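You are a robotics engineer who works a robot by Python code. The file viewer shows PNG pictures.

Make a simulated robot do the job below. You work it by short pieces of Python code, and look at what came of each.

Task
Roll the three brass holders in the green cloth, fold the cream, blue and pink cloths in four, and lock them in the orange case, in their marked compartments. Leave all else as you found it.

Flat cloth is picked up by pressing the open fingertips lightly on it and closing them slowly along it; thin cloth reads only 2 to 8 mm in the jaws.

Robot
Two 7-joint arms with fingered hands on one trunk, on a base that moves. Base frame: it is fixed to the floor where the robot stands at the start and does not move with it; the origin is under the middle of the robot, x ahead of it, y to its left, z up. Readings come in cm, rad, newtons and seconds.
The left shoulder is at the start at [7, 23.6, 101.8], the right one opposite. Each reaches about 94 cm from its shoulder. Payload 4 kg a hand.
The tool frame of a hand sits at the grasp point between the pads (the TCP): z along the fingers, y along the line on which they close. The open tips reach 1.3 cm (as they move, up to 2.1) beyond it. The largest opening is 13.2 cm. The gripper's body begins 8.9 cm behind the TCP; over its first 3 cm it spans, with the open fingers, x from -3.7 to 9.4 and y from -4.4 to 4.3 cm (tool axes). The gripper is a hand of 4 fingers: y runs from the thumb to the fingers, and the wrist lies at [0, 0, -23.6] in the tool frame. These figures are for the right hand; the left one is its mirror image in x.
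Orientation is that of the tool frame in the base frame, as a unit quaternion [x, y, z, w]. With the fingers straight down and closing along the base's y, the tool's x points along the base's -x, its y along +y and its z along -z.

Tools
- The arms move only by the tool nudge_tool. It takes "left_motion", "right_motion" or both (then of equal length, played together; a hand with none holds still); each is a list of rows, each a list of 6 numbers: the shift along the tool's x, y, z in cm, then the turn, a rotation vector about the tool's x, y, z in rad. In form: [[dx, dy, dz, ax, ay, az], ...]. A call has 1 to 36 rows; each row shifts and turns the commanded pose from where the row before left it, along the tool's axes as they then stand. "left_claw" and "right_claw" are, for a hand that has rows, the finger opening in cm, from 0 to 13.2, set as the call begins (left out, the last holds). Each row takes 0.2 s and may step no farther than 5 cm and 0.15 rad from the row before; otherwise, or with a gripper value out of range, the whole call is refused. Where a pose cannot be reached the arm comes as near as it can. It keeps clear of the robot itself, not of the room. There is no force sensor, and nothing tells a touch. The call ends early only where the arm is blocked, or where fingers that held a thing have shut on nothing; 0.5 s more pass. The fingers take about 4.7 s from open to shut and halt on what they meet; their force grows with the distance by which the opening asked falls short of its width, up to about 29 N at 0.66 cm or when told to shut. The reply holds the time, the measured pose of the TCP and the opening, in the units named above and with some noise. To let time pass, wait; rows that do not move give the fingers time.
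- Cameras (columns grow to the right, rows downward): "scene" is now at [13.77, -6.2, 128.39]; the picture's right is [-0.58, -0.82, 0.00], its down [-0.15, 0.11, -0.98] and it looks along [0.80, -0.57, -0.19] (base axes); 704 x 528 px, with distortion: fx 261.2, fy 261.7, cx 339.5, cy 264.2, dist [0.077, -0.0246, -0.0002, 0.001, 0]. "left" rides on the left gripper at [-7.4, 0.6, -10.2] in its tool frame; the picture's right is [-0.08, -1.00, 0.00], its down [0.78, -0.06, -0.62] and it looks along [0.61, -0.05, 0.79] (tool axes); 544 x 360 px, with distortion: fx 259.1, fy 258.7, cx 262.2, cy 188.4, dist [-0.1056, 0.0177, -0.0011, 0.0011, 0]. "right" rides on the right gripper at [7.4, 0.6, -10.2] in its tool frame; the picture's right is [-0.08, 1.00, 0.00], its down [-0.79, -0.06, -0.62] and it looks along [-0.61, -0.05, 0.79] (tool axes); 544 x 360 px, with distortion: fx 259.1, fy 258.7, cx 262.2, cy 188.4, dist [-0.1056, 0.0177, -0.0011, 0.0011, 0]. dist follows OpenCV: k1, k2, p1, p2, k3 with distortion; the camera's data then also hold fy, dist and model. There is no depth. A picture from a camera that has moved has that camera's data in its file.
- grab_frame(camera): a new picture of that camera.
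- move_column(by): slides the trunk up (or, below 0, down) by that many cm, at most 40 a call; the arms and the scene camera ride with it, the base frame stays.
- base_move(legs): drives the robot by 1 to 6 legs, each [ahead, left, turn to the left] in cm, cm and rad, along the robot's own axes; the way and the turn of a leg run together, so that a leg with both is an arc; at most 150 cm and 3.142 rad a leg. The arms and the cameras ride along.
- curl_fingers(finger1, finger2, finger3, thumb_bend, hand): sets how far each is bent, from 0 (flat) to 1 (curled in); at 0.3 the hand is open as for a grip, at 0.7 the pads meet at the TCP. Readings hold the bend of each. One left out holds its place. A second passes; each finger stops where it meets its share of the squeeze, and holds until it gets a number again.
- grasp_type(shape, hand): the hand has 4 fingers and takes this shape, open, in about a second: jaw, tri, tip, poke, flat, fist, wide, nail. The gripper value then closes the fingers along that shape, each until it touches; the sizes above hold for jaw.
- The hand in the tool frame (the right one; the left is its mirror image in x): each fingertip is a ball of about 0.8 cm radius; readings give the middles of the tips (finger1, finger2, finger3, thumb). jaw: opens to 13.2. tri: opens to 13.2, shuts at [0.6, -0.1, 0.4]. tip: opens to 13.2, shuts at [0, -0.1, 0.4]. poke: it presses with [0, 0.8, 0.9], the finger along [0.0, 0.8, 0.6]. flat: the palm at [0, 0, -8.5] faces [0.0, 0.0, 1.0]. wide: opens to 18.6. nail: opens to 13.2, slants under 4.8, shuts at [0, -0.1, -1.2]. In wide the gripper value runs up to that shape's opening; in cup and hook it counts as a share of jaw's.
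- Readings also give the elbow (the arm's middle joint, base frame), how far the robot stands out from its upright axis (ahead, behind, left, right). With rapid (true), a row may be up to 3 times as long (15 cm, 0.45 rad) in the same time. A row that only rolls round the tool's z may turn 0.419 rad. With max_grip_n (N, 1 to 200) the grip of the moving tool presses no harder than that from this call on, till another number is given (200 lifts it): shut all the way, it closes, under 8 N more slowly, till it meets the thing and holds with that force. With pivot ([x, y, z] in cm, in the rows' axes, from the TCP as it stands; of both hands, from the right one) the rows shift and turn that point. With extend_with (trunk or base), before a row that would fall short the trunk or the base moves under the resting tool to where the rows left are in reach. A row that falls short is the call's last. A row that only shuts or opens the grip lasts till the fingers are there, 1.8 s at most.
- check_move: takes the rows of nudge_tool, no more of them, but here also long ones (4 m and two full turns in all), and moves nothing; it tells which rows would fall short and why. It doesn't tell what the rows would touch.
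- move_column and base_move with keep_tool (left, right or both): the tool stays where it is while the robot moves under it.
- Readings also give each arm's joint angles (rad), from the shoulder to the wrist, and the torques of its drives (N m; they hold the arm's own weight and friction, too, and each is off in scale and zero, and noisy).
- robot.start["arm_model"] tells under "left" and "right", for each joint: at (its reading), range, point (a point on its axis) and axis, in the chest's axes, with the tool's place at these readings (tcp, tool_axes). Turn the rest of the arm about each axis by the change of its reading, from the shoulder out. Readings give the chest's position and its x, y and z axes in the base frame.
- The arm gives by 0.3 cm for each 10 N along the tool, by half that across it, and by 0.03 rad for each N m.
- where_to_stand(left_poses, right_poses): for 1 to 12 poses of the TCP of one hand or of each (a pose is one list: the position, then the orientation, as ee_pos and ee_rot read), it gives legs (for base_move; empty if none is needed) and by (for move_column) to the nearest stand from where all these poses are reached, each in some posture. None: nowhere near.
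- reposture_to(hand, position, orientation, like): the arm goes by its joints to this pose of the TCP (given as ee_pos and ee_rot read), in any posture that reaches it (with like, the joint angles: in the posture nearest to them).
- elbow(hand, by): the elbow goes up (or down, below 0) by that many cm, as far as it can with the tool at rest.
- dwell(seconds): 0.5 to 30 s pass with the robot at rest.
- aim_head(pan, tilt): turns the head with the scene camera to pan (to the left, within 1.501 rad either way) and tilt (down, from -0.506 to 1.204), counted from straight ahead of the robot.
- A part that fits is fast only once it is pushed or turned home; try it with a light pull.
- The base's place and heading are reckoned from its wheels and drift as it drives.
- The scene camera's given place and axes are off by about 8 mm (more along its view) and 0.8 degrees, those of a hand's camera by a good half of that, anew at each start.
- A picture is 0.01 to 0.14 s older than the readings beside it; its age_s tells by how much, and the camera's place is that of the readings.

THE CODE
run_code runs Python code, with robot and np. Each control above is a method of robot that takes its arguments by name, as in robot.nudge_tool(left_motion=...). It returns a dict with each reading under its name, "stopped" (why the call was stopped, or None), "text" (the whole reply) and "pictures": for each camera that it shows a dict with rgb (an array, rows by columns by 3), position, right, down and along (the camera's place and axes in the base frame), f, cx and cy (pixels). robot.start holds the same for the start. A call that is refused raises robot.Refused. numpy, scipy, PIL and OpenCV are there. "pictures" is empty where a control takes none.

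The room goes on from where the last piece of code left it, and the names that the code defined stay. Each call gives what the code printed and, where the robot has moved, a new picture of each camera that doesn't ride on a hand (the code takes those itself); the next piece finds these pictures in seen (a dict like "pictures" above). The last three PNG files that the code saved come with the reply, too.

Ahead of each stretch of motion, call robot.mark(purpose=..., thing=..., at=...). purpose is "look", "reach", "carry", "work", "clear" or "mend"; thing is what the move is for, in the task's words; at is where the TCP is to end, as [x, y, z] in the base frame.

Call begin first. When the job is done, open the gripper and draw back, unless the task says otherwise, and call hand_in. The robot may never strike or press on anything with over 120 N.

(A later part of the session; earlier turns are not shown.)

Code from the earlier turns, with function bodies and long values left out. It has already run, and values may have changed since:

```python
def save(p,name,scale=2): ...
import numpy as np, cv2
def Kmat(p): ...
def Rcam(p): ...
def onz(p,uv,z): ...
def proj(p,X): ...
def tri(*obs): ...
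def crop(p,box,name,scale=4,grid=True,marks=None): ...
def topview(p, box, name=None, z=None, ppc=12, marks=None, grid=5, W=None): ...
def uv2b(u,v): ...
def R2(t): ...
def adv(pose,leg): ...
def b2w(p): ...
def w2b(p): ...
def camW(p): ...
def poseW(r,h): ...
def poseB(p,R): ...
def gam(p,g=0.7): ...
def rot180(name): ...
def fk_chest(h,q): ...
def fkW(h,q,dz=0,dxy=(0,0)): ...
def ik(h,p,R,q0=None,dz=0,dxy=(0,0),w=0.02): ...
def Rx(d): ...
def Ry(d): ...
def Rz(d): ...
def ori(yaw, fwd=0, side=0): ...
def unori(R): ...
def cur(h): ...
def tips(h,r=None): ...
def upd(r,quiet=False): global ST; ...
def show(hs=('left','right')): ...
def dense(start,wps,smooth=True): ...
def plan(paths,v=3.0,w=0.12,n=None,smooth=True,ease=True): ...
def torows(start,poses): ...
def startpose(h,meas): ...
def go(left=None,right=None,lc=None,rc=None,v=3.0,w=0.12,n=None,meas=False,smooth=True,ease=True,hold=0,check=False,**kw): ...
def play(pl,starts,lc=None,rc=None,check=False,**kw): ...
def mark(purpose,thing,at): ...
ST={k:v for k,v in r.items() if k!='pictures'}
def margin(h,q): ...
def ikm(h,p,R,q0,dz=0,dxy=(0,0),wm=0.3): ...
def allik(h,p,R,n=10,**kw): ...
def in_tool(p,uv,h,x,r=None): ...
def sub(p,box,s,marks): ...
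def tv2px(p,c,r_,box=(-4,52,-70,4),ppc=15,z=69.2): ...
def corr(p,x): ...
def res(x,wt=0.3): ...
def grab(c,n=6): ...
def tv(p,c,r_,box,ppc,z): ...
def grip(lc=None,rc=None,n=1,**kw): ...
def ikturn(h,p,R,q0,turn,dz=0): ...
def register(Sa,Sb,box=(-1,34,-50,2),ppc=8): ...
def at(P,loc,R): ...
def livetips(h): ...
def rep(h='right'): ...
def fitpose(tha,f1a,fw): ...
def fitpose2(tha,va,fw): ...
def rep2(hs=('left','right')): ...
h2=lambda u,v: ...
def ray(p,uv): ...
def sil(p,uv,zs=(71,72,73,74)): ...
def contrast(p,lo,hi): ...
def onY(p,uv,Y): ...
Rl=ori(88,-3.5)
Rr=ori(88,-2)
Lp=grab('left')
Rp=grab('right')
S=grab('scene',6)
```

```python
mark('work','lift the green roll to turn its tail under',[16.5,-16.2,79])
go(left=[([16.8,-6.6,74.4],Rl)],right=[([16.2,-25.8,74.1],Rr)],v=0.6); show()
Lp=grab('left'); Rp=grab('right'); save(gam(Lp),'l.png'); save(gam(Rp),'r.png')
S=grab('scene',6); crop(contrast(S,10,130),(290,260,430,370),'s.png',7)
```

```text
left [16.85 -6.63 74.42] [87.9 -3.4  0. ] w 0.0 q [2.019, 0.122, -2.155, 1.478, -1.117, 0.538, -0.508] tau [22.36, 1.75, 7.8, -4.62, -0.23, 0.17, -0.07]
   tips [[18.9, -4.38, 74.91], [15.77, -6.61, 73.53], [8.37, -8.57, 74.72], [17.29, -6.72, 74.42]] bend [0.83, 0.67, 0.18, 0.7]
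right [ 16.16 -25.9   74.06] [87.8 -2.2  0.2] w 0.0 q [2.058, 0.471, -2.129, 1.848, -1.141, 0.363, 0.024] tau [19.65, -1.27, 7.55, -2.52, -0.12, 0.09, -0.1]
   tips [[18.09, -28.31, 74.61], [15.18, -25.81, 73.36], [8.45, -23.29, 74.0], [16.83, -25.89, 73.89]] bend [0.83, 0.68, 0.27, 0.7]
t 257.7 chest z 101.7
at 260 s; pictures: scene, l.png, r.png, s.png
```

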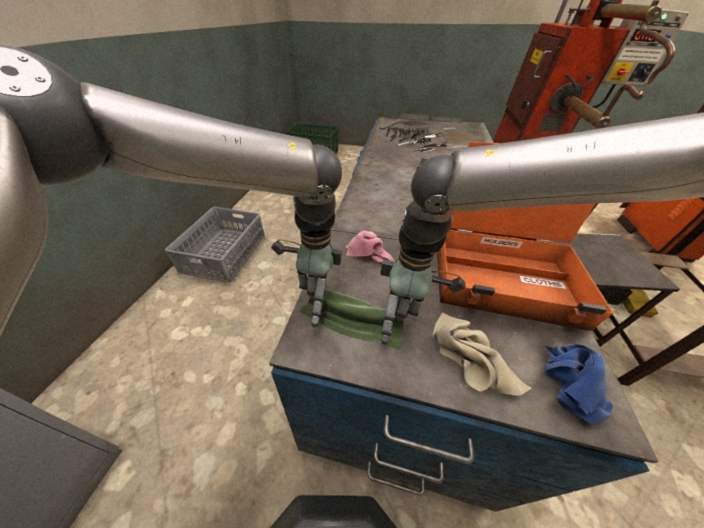

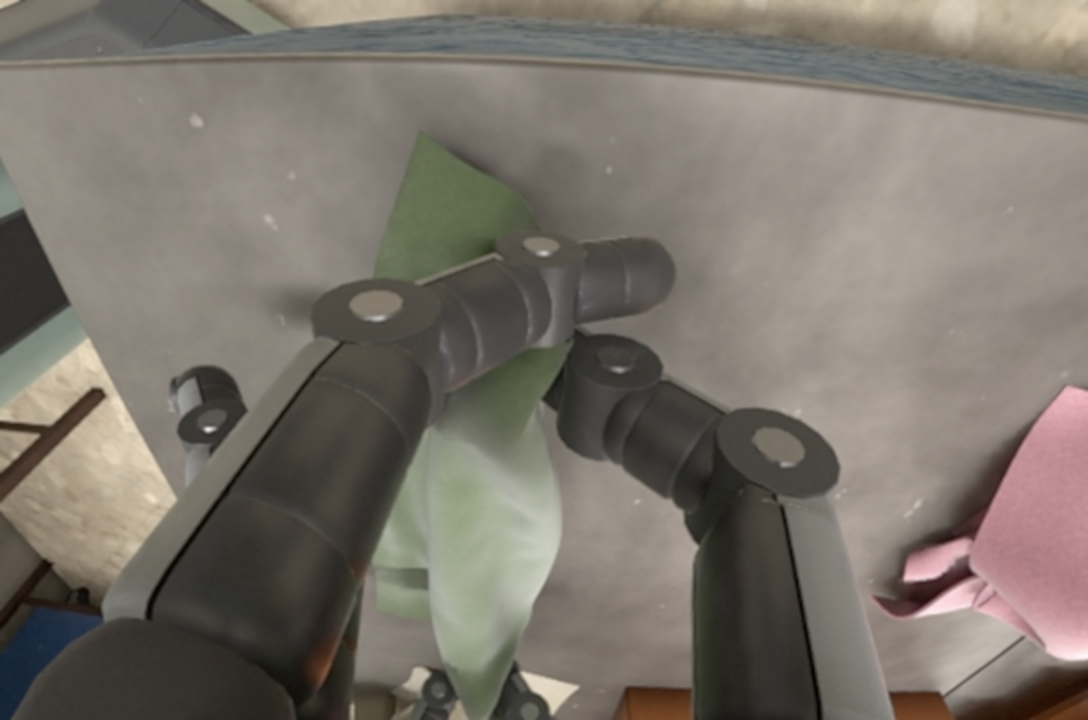

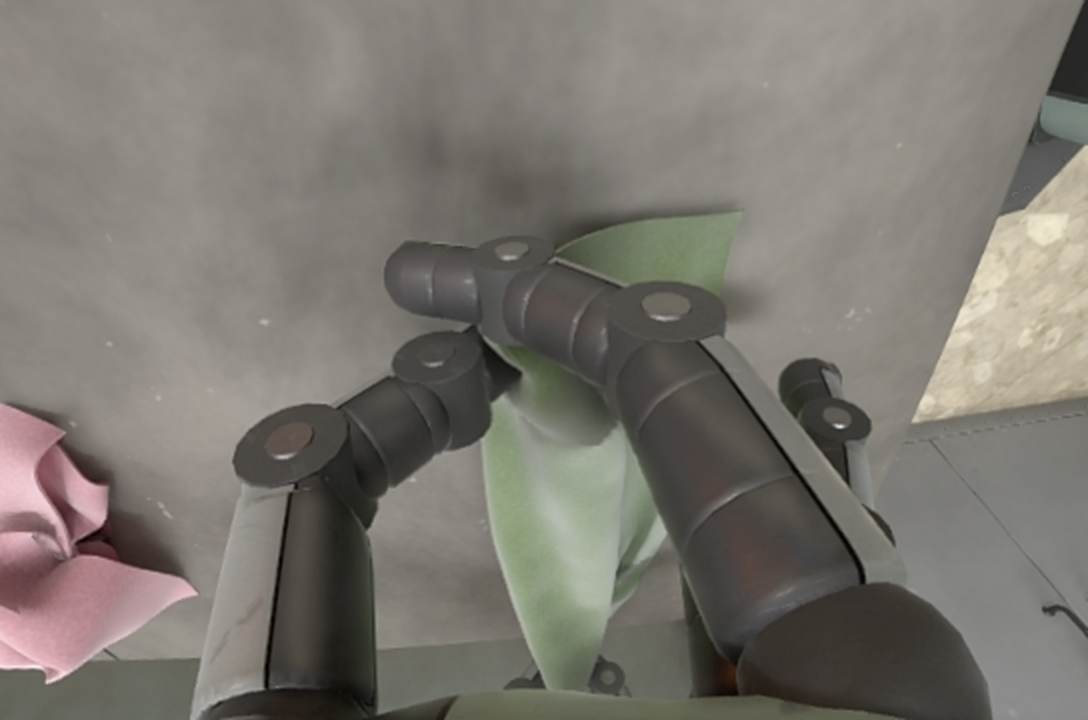

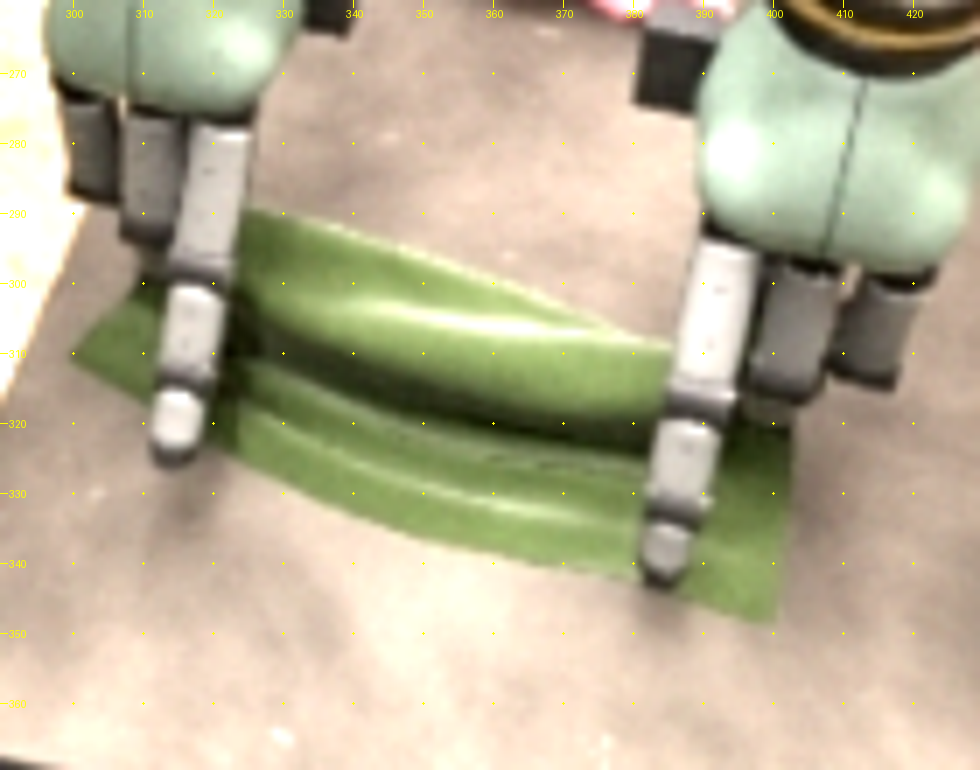

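```python
print(livetips('left').round(2),livetips('right').round(2))
Lp=grab('left',10); Rp=grab('right',10); S=grab('scene',10)
crop(contrast(Lp,20,190),(160,50,360,360),'l.png',3.5); crop(contrast(Rp,20,190),(180,80,400,360),'r.png',3.5)
crop(contrast(S,5,110),(290,260,430,370),'s.png',7)
```

```text
[[18.93 -4.39 74.9 ]
 [15.74 -6.57 73.6 ]
 [ 8.34 -8.63 74.7 ]
 [17.21 -6.68 74.5 ]] [[ 18.09 -28.26  74.6 ]
 [ 15.26 -25.8   73.3 ]
 [  8.57 -23.28  73.9 ]
 [ 16.82 -25.87  73.9 ]]
at 266 s; pictures: scene, l.png, r.png, s.png
```

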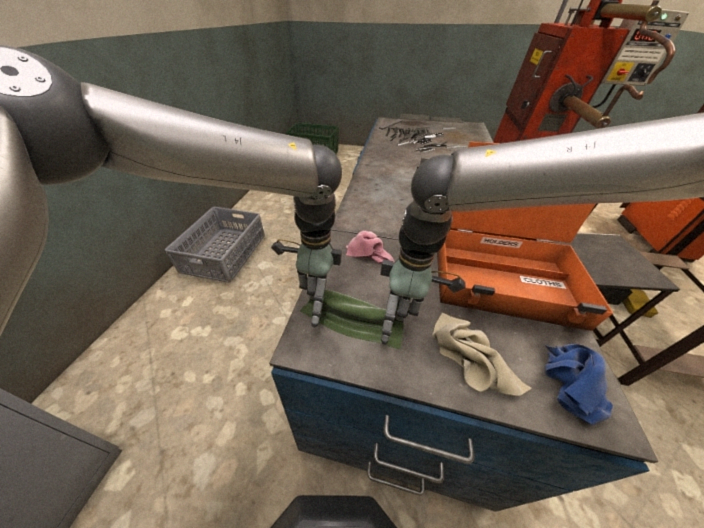

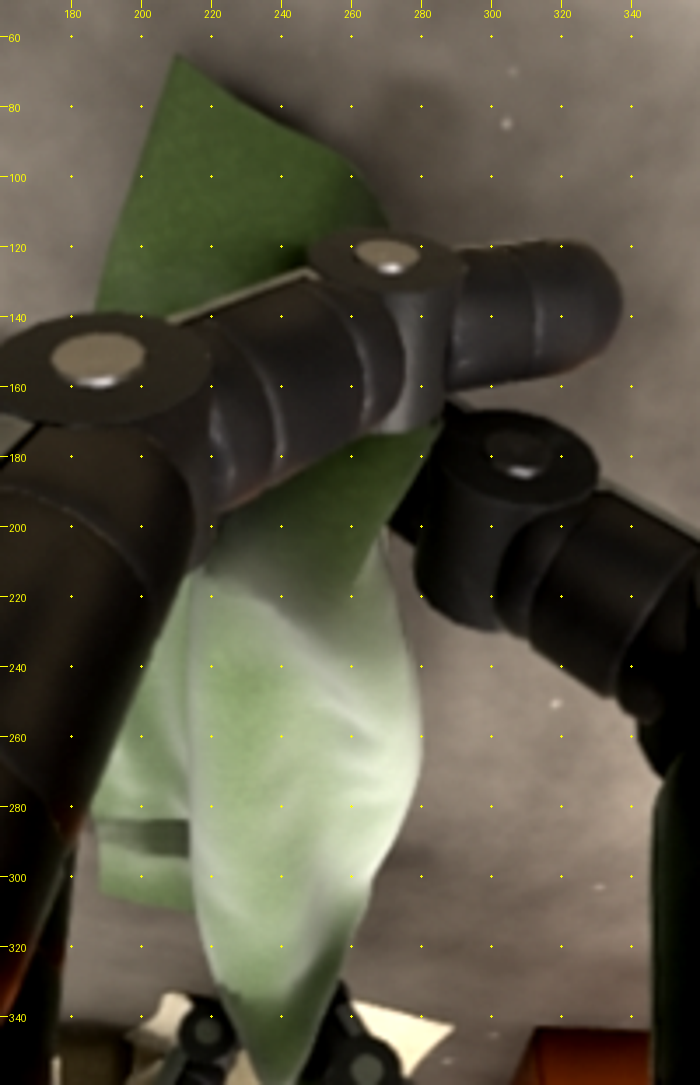

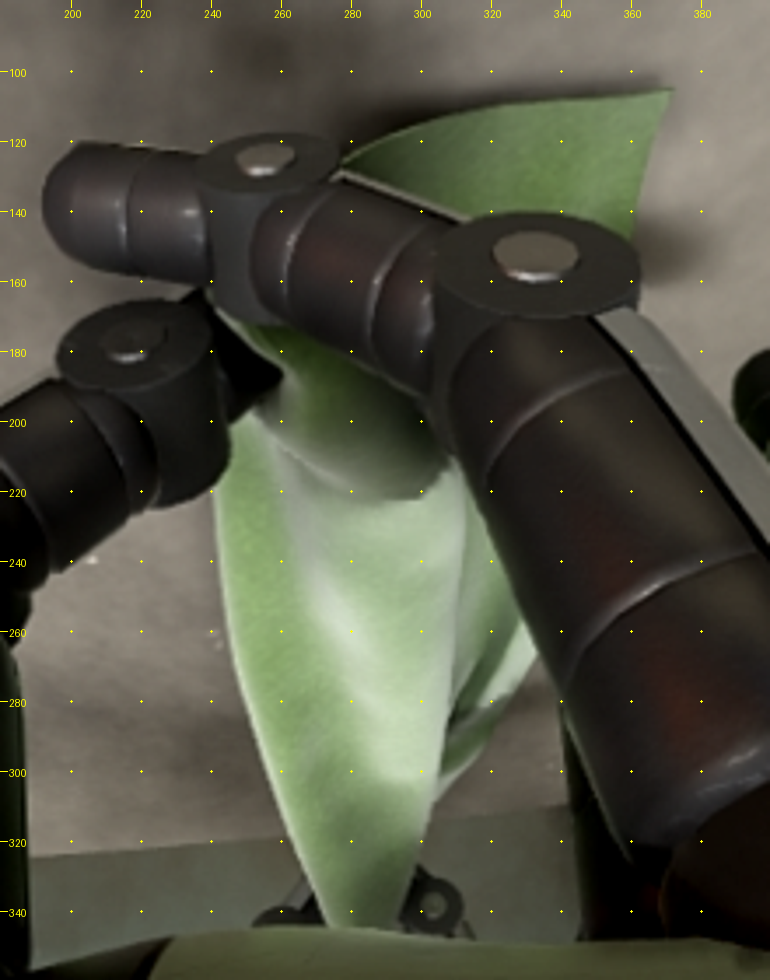

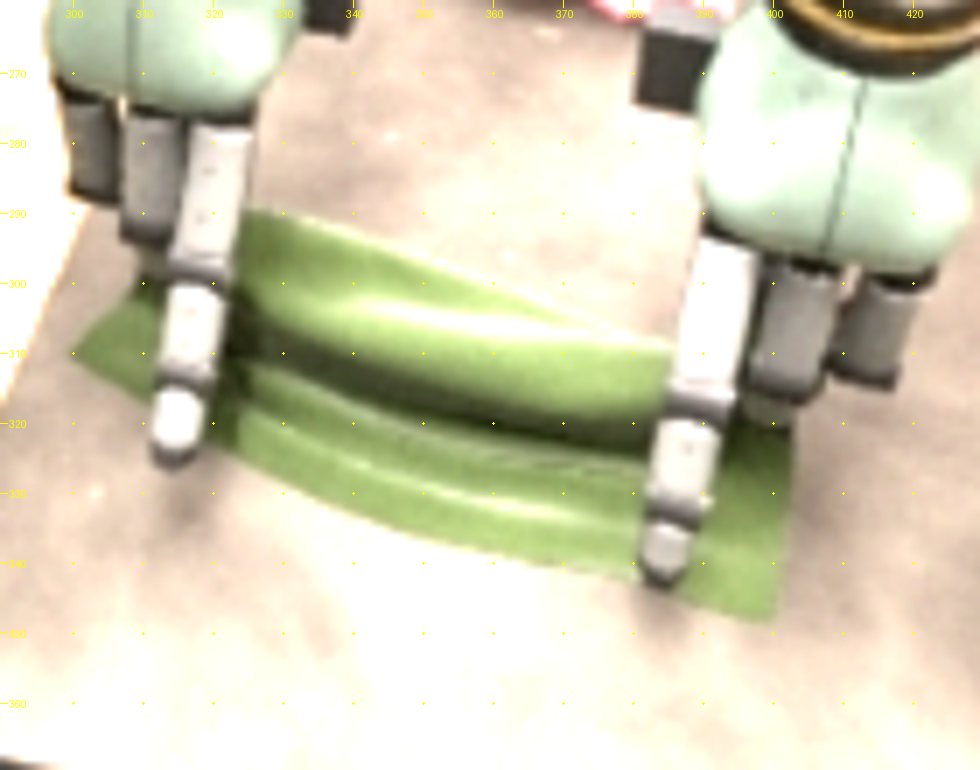

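```python
go(left=[([16.8,-6.7,77.4],Rl)],right=[([16.2,-25.7,77.1],Rr)],v=0.6); show()
Lp=grab('left'); Rp=grab('right'); save(gam(Lp),'l.png'); save(gam(Rp),'r.png')
S=grab('scene',6); crop(contrast(S,10,130),(290,250,430,360),'s.png',7)
```

```text
left [16.85 -6.76 77.41] [87.9 -3.5  0.1] w 0.0 q [2.068, 0.122, -2.136, 1.473, -1.154, 0.586, -0.522] tau [22.96, 2.07, 7.43, -4.98, -0.12, 0.12, 0.05]
   tips [[18.91, -4.52, 77.9], [15.78, -6.74, 76.52], [8.38, -8.7, 77.73], [17.3, -6.86, 77.41]] bend [0.83, 0.67, 0.18, 0.71]
right [ 16.19 -25.79  77.03] [87.8 -2.2  0.2] w 0.0 q [2.107, 0.476, -2.1, 1.848, -1.185, 0.417, 0.017] tau [19.24, -0.8, 7.98, -2.89, -0.09, 0.1, -0.16]
   tips [[18.13, -28.2, 77.58], [15.22, -25.7, 76.33], [8.49, -23.18, 76.97], [16.87, -25.77, 76.86]] bend [0.83, 0.68, 0.27, 0.7]
t 270.9 chest z 101.7
at 273 s; pictures: scene, l.png, r.png, s.png
```

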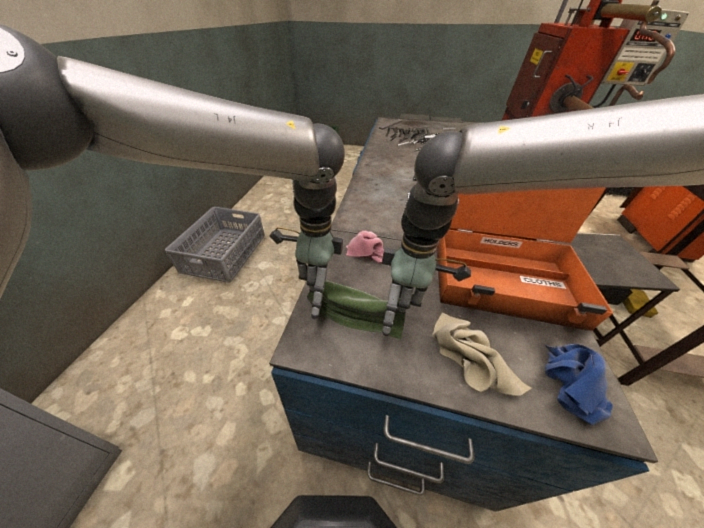

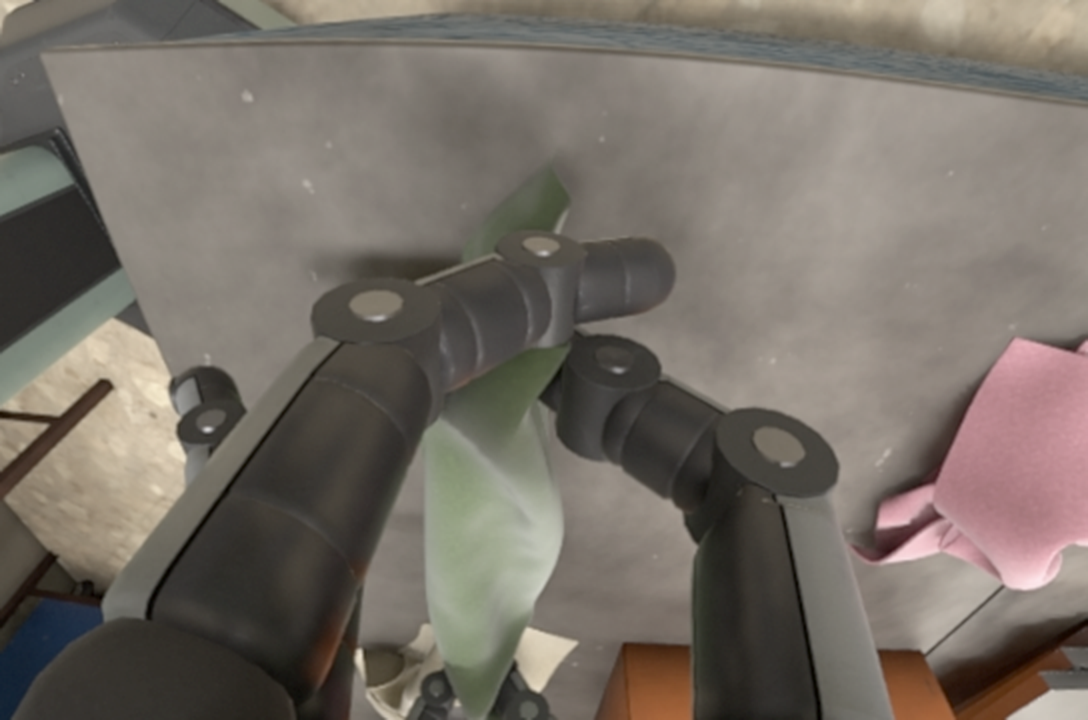

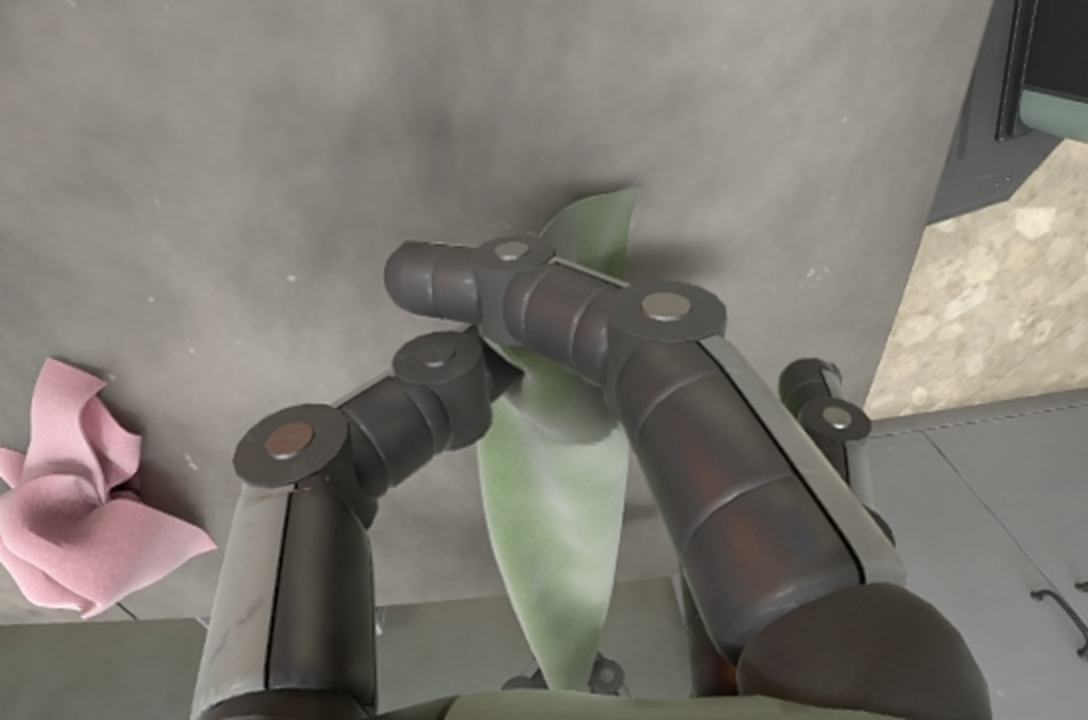

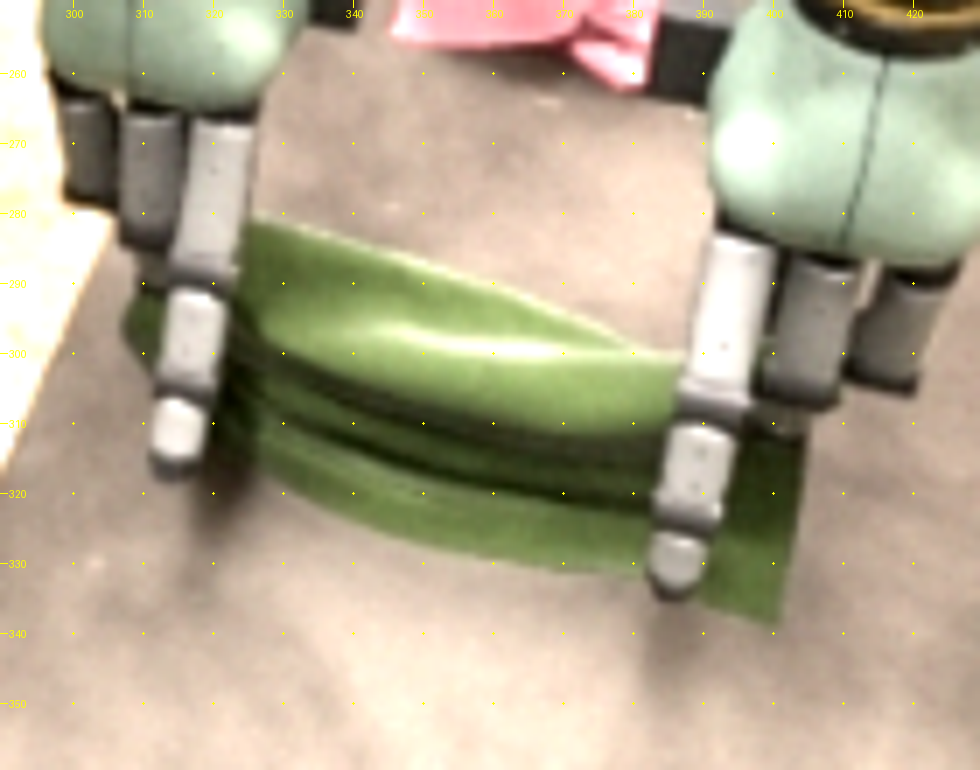

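```python
mark('work','wind the tail under the green roll',[11.5,-16.2,71.7])
Rl=ori(90,-3.5); Rr=ori(90,-2.2)
pth=[(19.5,78.7),(21.5,78.6),(18,76.6),(14.5,74.2),(12.2,72.4)]
go(left=[([x,-6.7,z+0.0],Rl) for x,z in pth],right=[([x-0.2,-25.7,z],Rr) for x,z in pth],v=1.0); rep2()
Lp=grab('left'); Rp=grab('right'); save(gam(Lp),'l.png'); save(gam(Rp),'r.png')
S=grab('scene',6); crop(contrast(S,10,130),(280,270,420,380),'s.png',7)
```

```text
left cmd z 72.40 meas [12.2  -6.69 72.4 ] [89.9 -3.3  0.1] w 0.0 tau [20.66, 0.57, 7.4, -3.23, -0.06, 0.21, 0.06] tips z [72.9  71.51 72.81 72.5 ]
right cmd z 72.40 meas [ 11.94 -25.72  72.43] [90.  -2.2  0.4] w 0.0 tau [18.28, -0.44, 7.25, -1.65, 0.17, 0.04, -0.15] tips z [72.97 71.73 72.37 72.26]
at 279 s; pictures: scene, l.png, r.png, s.png
```

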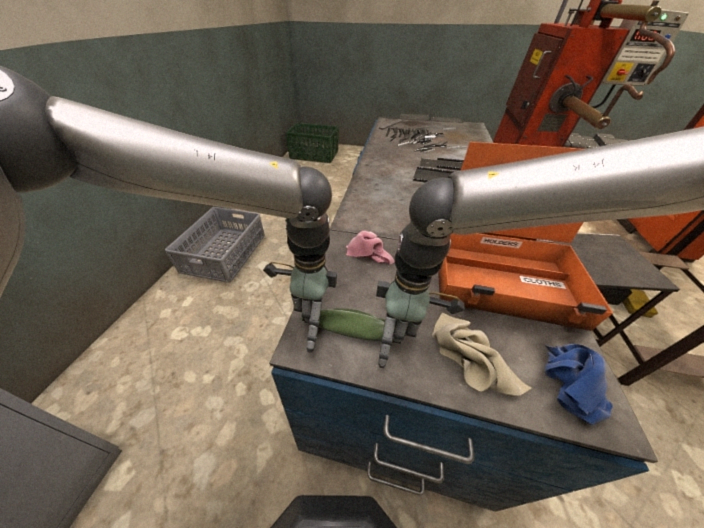

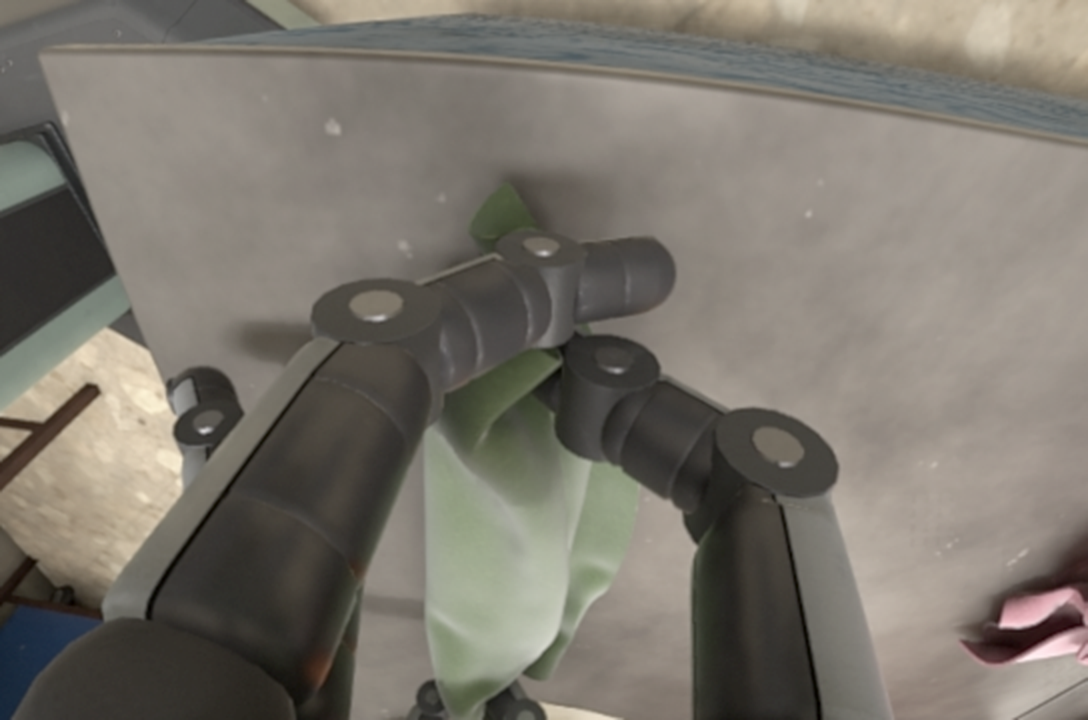

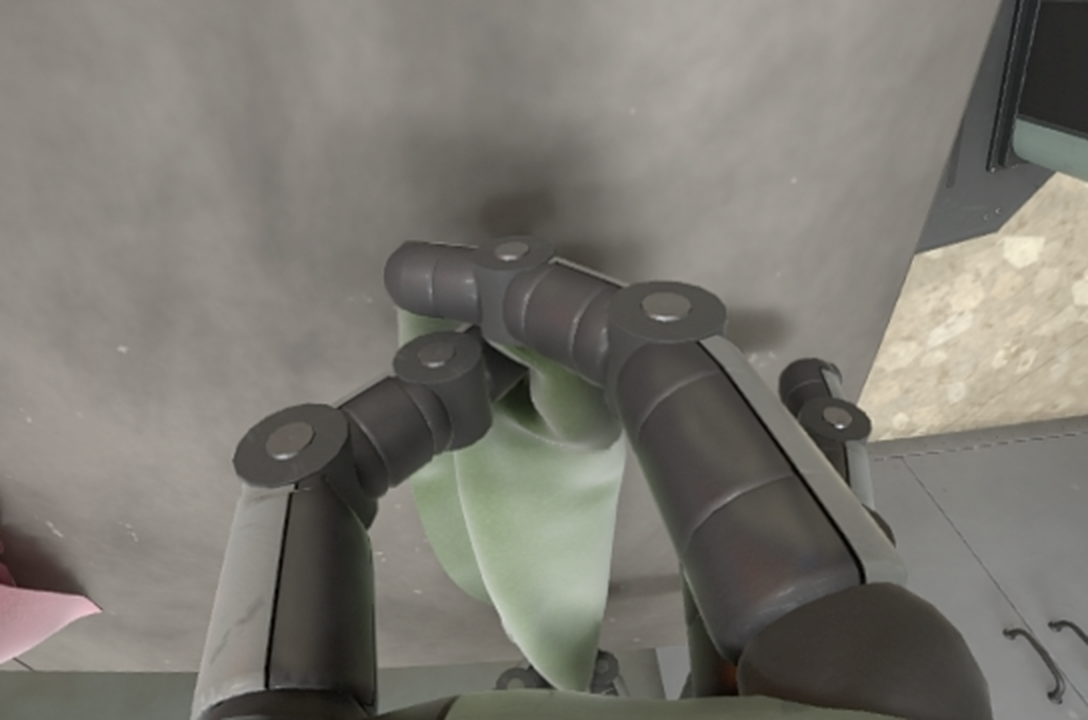

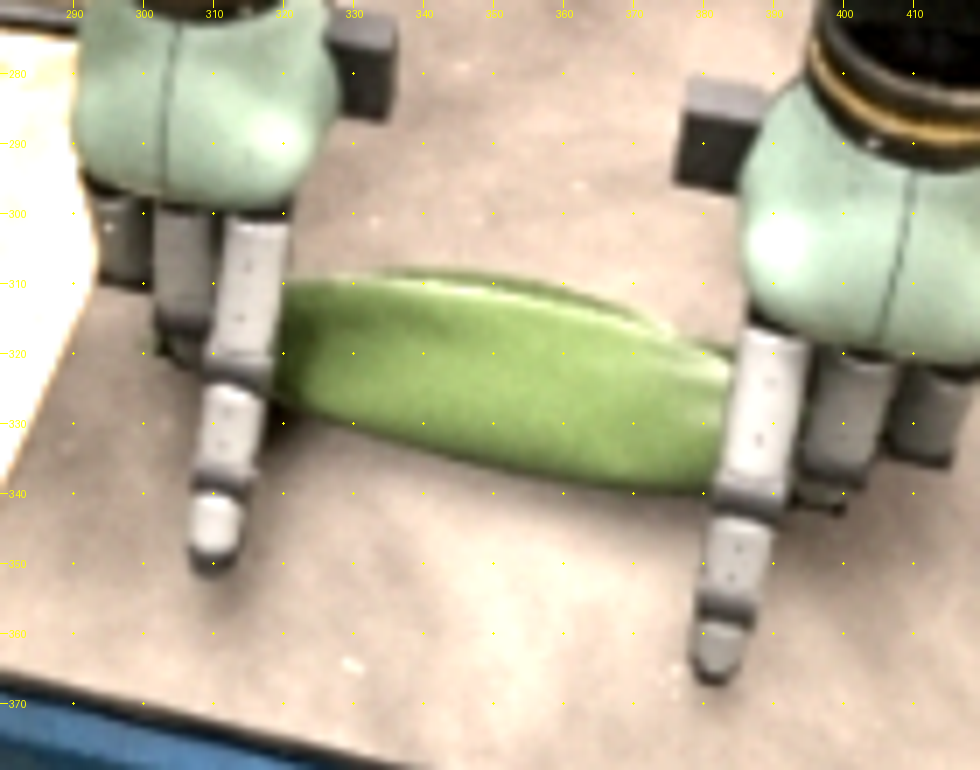

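```python
go(left=[([12.0,-6.6,72.1],Rl,0.15),([12.1,-6.5,72.1],Rl,0.015)],right=[([11.9,-25.8,71.9],Rr,0.2),([12.0,-25.9,71.9],Rr,0.015)],lc=7.0,rc=7.0,ease=False,smooth=False); show()
Lp=grab('left'); Rp=grab('right'); save(gam(Lp),'l.png'); save(gam(Rp),'r.png')
S=grab('scene',6); crop(contrast(S,10,130),(280,270,420,380),'s.png',7)
```

```text
left [12.11 -6.49 72.17] [89.8 -3.3  0.2] w 6.98 q [1.988, 0.222, -2.098, 1.689, -1.122, 0.403, -0.368] tau [21.47, 1.54, 8.28, -2.84, 0.01, 0.14, 0.02]
   tips [[7.83, -4.25, 71.78], [7.78, -6.52, 71.87], [2.19, -8.78, 73.6], [16.6, -6.5, 71.57]] bend [0.49, 0.49, 0.03, 0.49]
right [ 11.96 -25.88  71.91] [90.  -2.2  0.4] w 6.91 q [2.032, 0.494, -2.119, 1.995, -1.112, 0.274, 0.106] tau [17.93, -1.1, 7.63, -1.38, 0.07, 0.06, -0.13]
   tips [[7.66, -28.19, 71.55], [7.67, -25.88, 71.55], [1.78, -23.55, 73.46], [16.38, -25.88, 71.41]] bend [0.49, 0.49, 0.01, 0.49]
t 282.2 chest z 101.7
at 282 s; pictures: scene, l.png, r.png, s.png
```

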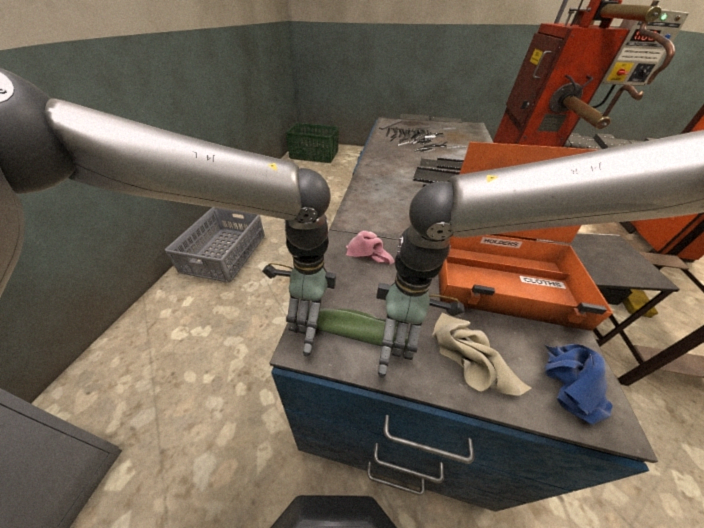

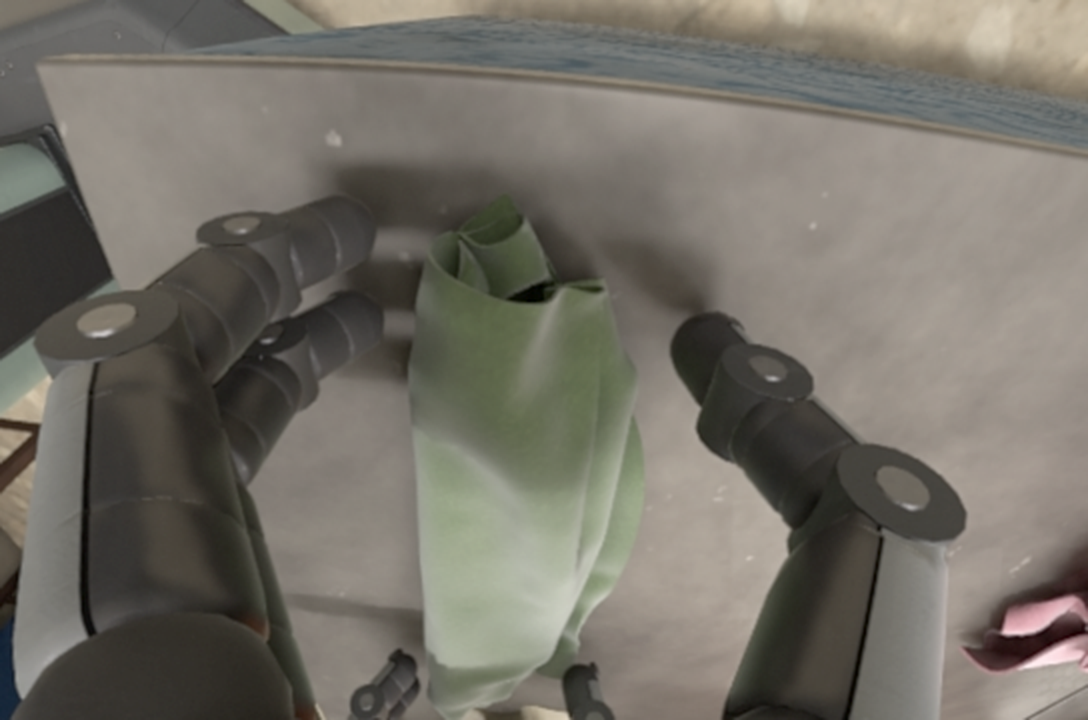

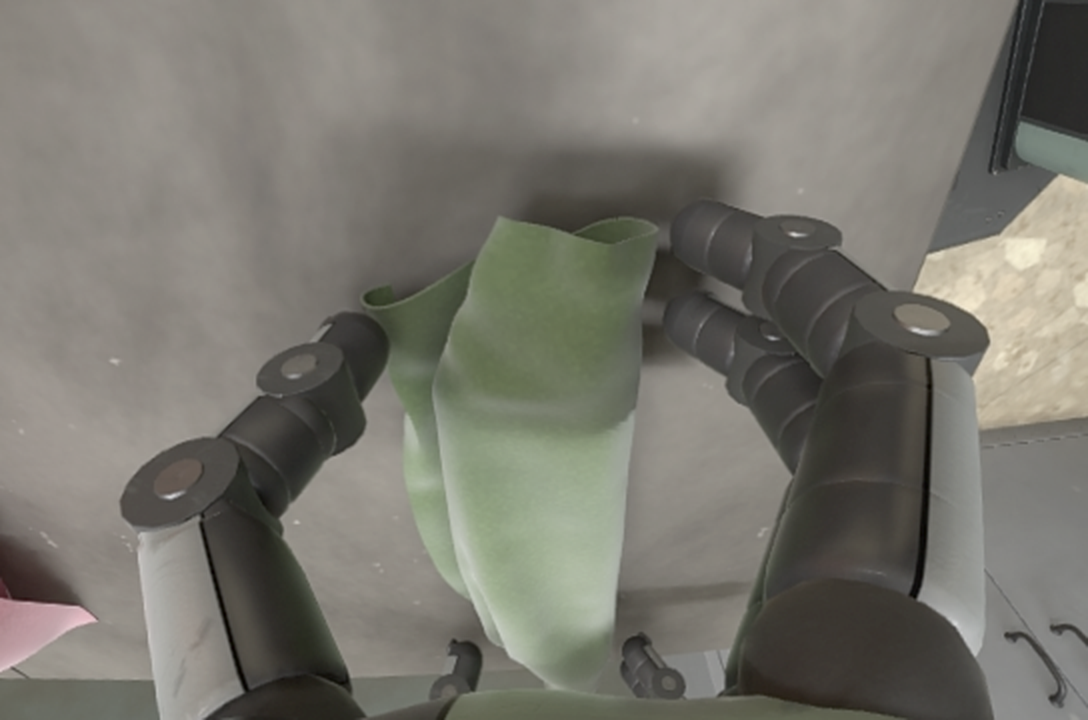

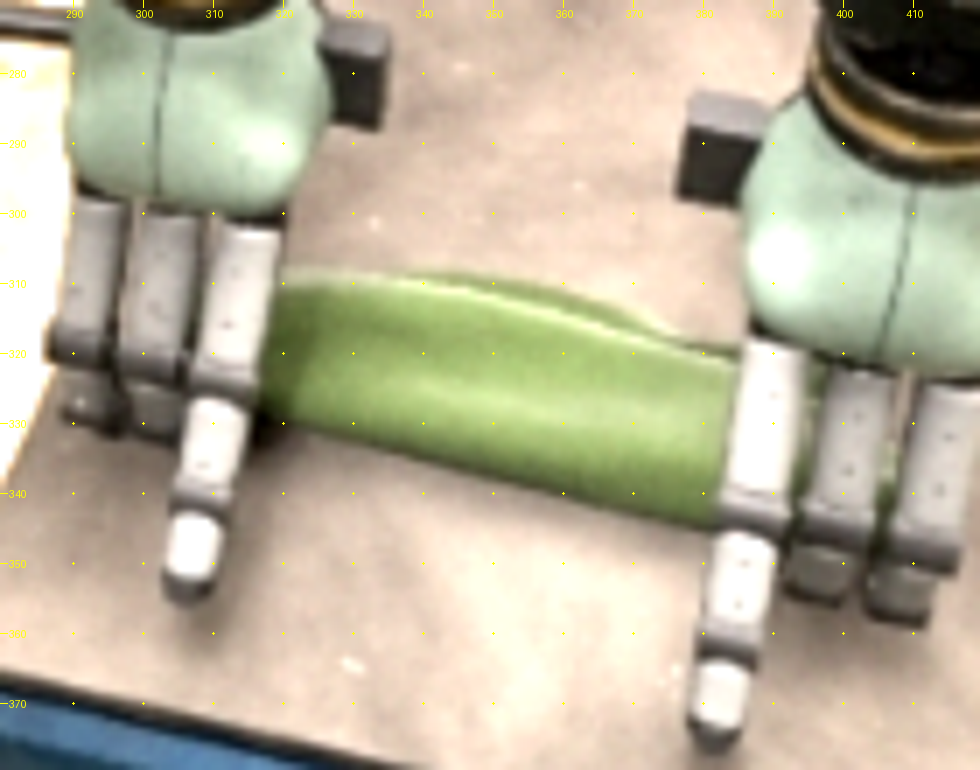

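```python
print({k:v for k,v in ST.items() if 'base' in k or 'chest' in k or 'stand' in k or 'out' in k})
print('R',[onz(Rp,h2(*u),z).round(1).tolist() for u,z in [((435,385),71.5),((635,410),71.3),((500,217),72.5),((655,230),71.3),((365,297),70.5),((405,440),70.1)]])
print('L',[onz(Lp,h2(*u),z).round(1).tolist() for u,z in [((410,385),71),((635,375),70.8),((505,193),70.3),((605,282),71),((530,302),72.3),((643,470),70.1)]])
```

```text
{'stands out': [60.0, 29.0, 36.0, 46.0], 'chest position': [47.57, -79.49, 101.7], 'chest axes': [[0.1832, 0.9831, -0.0039], [-0.9831, 0.1832, 0.0004], [0.0011, 0.0038, 1.0]], "left joints allow a turn about the tool's z of": [2.793, -3.491], "right joints allow a turn about the tool's z of": [2.967, -3.142]}
R [[14.5, -24.5, 71.5], [9.0, -22.8, 71.3], [12.2, -29.4, 72.5], [8.8, -28.3, 71.3], [16.0, -26.8, 70.5], [16.2, -21.2, 70.1]]
L [[8.9, -9.0, 71.0], [15.2, -8.0, 70.8], [11.3, -3.5, 70.3], [13.9, -5.2, 71.0], [12.1, -5.3, 72.3], [16.5, -12.5, 70.1]]
at 282 s; pictures: none, as the robot has not moved
```

```python
print(ST['robot x, y, heading'], b2w([*ST['robot x, y, heading'][:2],0]))
def ikb(h,p,R,q0,turn,shift=(0,0),dz=0):
    c=b2w([*ST['robot x, y, heading'][:2],0]); T=Rz(-turn); s=np.array([shift[0],shift[1],0])
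    return ikm(h,T@(np.array(p)-c-s)+c,T@R,np.array(q0),dz=dz)
qL=ST['left_joint angles']; qR=ST['right_joint angles']
for turn,sh in ((-26,0),(-22,0),(-22,-8),(-20,-14),(-14,-26)):
  for fw in (30,38):
    for sd in (0,-15):
        a_,e1=ikb('left',[43.8,-40.6,73],ori(90,fw,sd),qL,turn,(0,sh)); b_,e2=ikb('right',[43.8,-60,73],ori(90,fw,0),qR,turn,(0,sh))
        print(turn,sh,fw,sd,'L',a_.round(2),round(e1,2),'R',b_.round(2),round(e2,2))
```

```text
[47.7, -80.04, 1.386] [-36.63 -23.98   0.  ]
-26 0 30 0 L [ 1.63 -0.37 -2.55  0.31 -0.91  0.46 -0.32] 0.44 R [ 1.64  0.09 -2.17  0.44 -0.8   0.4  -1.13] 0.01
-26 0 30 -15 L [ 1.63 -0.01 -1.86  0.7  -0.93 -0.05 -0.51] 0.0 R [ 1.64  0.09 -2.17  0.44 -0.8   0.4  -1.13] 0.01
-26 0 38 0 L [ 1.58 -0.2  -1.83  0.47 -1.05 -0.3  -0.67] 0.02 R [ 1.57  0.32 -1.77  0.78 -0.79 -0.04 -1.29] 0.0
-26 0 38 -15 L [ 1.62  0.06 -1.87  0.9  -0.86 -0.27 -0.41] 0.01 R [ 1.57  0.32 -1.77  0.78 -0.79 -0.04 -1.29] 0.0
-22 0 30 0 L [ 1.69 -0.38 -2.55  0.45 -0.8   0.42 -0.22] 1.67 R [ 1.64  0.28 -1.95  0.63 -0.89  0.19 -1.23] 0.0
-22 0 30 -15 L [ 1.63 -0.2  -2.04  0.5  -0.86  0.14 -0.46] 0.02 R [ 1.64  0.28 -1.95  0.63 -0.89  0.19 -1.23] 0.0
-22 0 38 0 L [ 1.62 -0.38 -2.26  0.38 -0.94  0.08 -0.44] 0.54 R [ 1.58  0.47 -1.76  0.92 -0.8  -0.09 -1.26] 0.0
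-22 0 38 -15 L [ 1.57 -0.07 -1.78  0.74 -0.86 -0.28 -0.54] 0.0 R [ 1.58  0.47 -1.76  0.92 -0.8  -0.09 -1.26] 0.0
-22 -8 30 0 L [ 1.66 -0.16 -2.02  0.54 -1.07  0.02 -0.63] 0.01 R [ 1.65  0.21 -1.92  0.73 -0.92  0.08 -1.1 ] 0.0
-22 -8 30 -15 L [ 1.65  0.12 -1.86  0.9  -0.9  -0.07 -0.52] 0.0 R [ 1.65  0.21 -1.92  0.73 -0.92  0.08 -1.1 ] 0.0
-22 -8 38 0 L [ 1.64 -0.02 -1.89  0.82 -1.03 -0.3  -0.56] 0.01 R [ 1.59  0.37 -1.77  0.98 -0.83 -0.18 -1.12] 0.0
-22 -8 38 -15 L [ 1.63  0.19 -1.84  1.07 -0.83 -0.3  -0.47] 0.0 R [ 1.59  0.37 -1.77  0.98 -0.83 -0.18 -1.12] 0.0
-20 -14 30 0 L [ 1.69  0.   -1.97  0.77 -1.05 -0.06 -0.62] 0.0 R [ 1.67  0.19 -1.92  0.81 -0.94  0.02 -0.99] 0.0
-20 -14 30 -15 L [ 1.65  0.23 -1.85  1.01 -0.88 -0.08 -0.57] 0.0 R [ 1.67  0.19 -1.92  0.81 -0.94  0.02 -0.99] 0.0
-20 -14 38 0 L [ 1.67  0.1  -1.91  0.99 -1.   -0.31 -0.56] 0.0 R [ 1.61  0.33 -1.79  1.04 -0.86 -0.24 -1.  ] 0.0
-20 -14 38 -15 L [ 1.65  0.29 -1.87  1.17 -0.8  -0.28 -0.5 ] 0.0 R [ 1.61  0.33 -1.79  1.04 -0.86 -0.24 -1.  ] 0.0
-14 -26 30 0 L [ 1.7   0.15 -1.95  0.91 -1.   -0.06 -0.74] 0.0 R [ 1.69  0.13 -1.94  0.89 -0.99 -0.05 -0.77] 0.0
-14 -26 30 -15 L [ 1.65  0.33 -1.84  1.04 -0.85 -0.01 -0.72] 0.0 R [ 1.69  0.13 -1.94  0.89 -0.99 -0.05 -0.77] 0.0
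-14 -26 38 0 L [ 1.65  0.26 -1.86  1.11 -0.94 -0.32 -0.73] 0.0 R [ 1.64  0.25 -1.84  1.09 -0.93 -0.32 -0.77] 0.0
-14 -26 38 -15 L [ 1.64  0.41 -1.85  1.22 -0.73 -0.21 -0.67] 0.0 R [ 1.64  0.25 -1.84  1.09 -0.93 -0.32 -0.77] 0.0
at 282 s; pictures: none, as the robot has not moved
```

```python
mark('reach','ends of the green roll',[12.2,-16.3,71.3])
Rl=ori(90,-3.5); Rr=ori(90,-2.2)
go(left=[([12.2,-6.7,71.4],Rl)],right=[([12.2,-25.9,71.08],Rr)],n=2,ease=False); rep2()
go(left=[([12.1,-6.7,71.4],Rl)],right=[([12.0,-25.9,71.08],Rr)],lc=0,rc=0,n=14,ease=False,hold=2); show()
Lp=grab('left',3); Rp=grab('right',3); save(gam(Lp),'l.png'); save(gam(Rp),'r.png')
```

```text
left cmd z 71.40 meas [12.22 -6.68 71.64] [90.  -2.9  0.2] w 6.91 tau [17.7, 0.18, 7.28, -2.64, 0.45, 0.33, -0.06] tips z [71.21 71.3  72.9  71.15]
right cmd z 71.08 meas [ 12.17 -25.92  71.23] [90.  -1.9  0.3] w 6.88 tau [17.08, -1.02, 6.56, -1.59, 0.17, -0.09, -0.1] tips z [70.85 70.85 72.74 70.75]
left [12.19 -6.7  71.63] [90.  -3.4  0.1] w 0.0 q [1.974, 0.215, -2.1, 1.681, -1.117, 0.396, -0.367] tau [18.85, 0.6, 7.11, -2.23, -0.01, 0.36, -0.01]
   tips [[14.28, -4.42, 72.06], [11.77, -6.78, 71.06], [4.5, -9.04, 71.66], [13.39, -6.65, 71.19]] bend [0.83, 0.71, 0.27, 0.68]
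right [ 12.19 -25.86  71.33] [90.  -2.   0.4] w 0.0 q [2.018, 0.492, -2.124, 1.984, -1.105, 0.262, 0.099] tau [15.4, -1.6, 5.87, -0.66, 0.13, 0.45, -0.14]
   tips [[14.27, -28.2, 71.87], [11.6, -25.84, 70.72], [3.88, -23.51, 71.38], [13.21, -25.82, 71.04]] bend [0.82, 0.7, 0.18, 0.68]
t 291.0 chest z 101.74
at 291 s; pictures: scene, l.png, r.png
```

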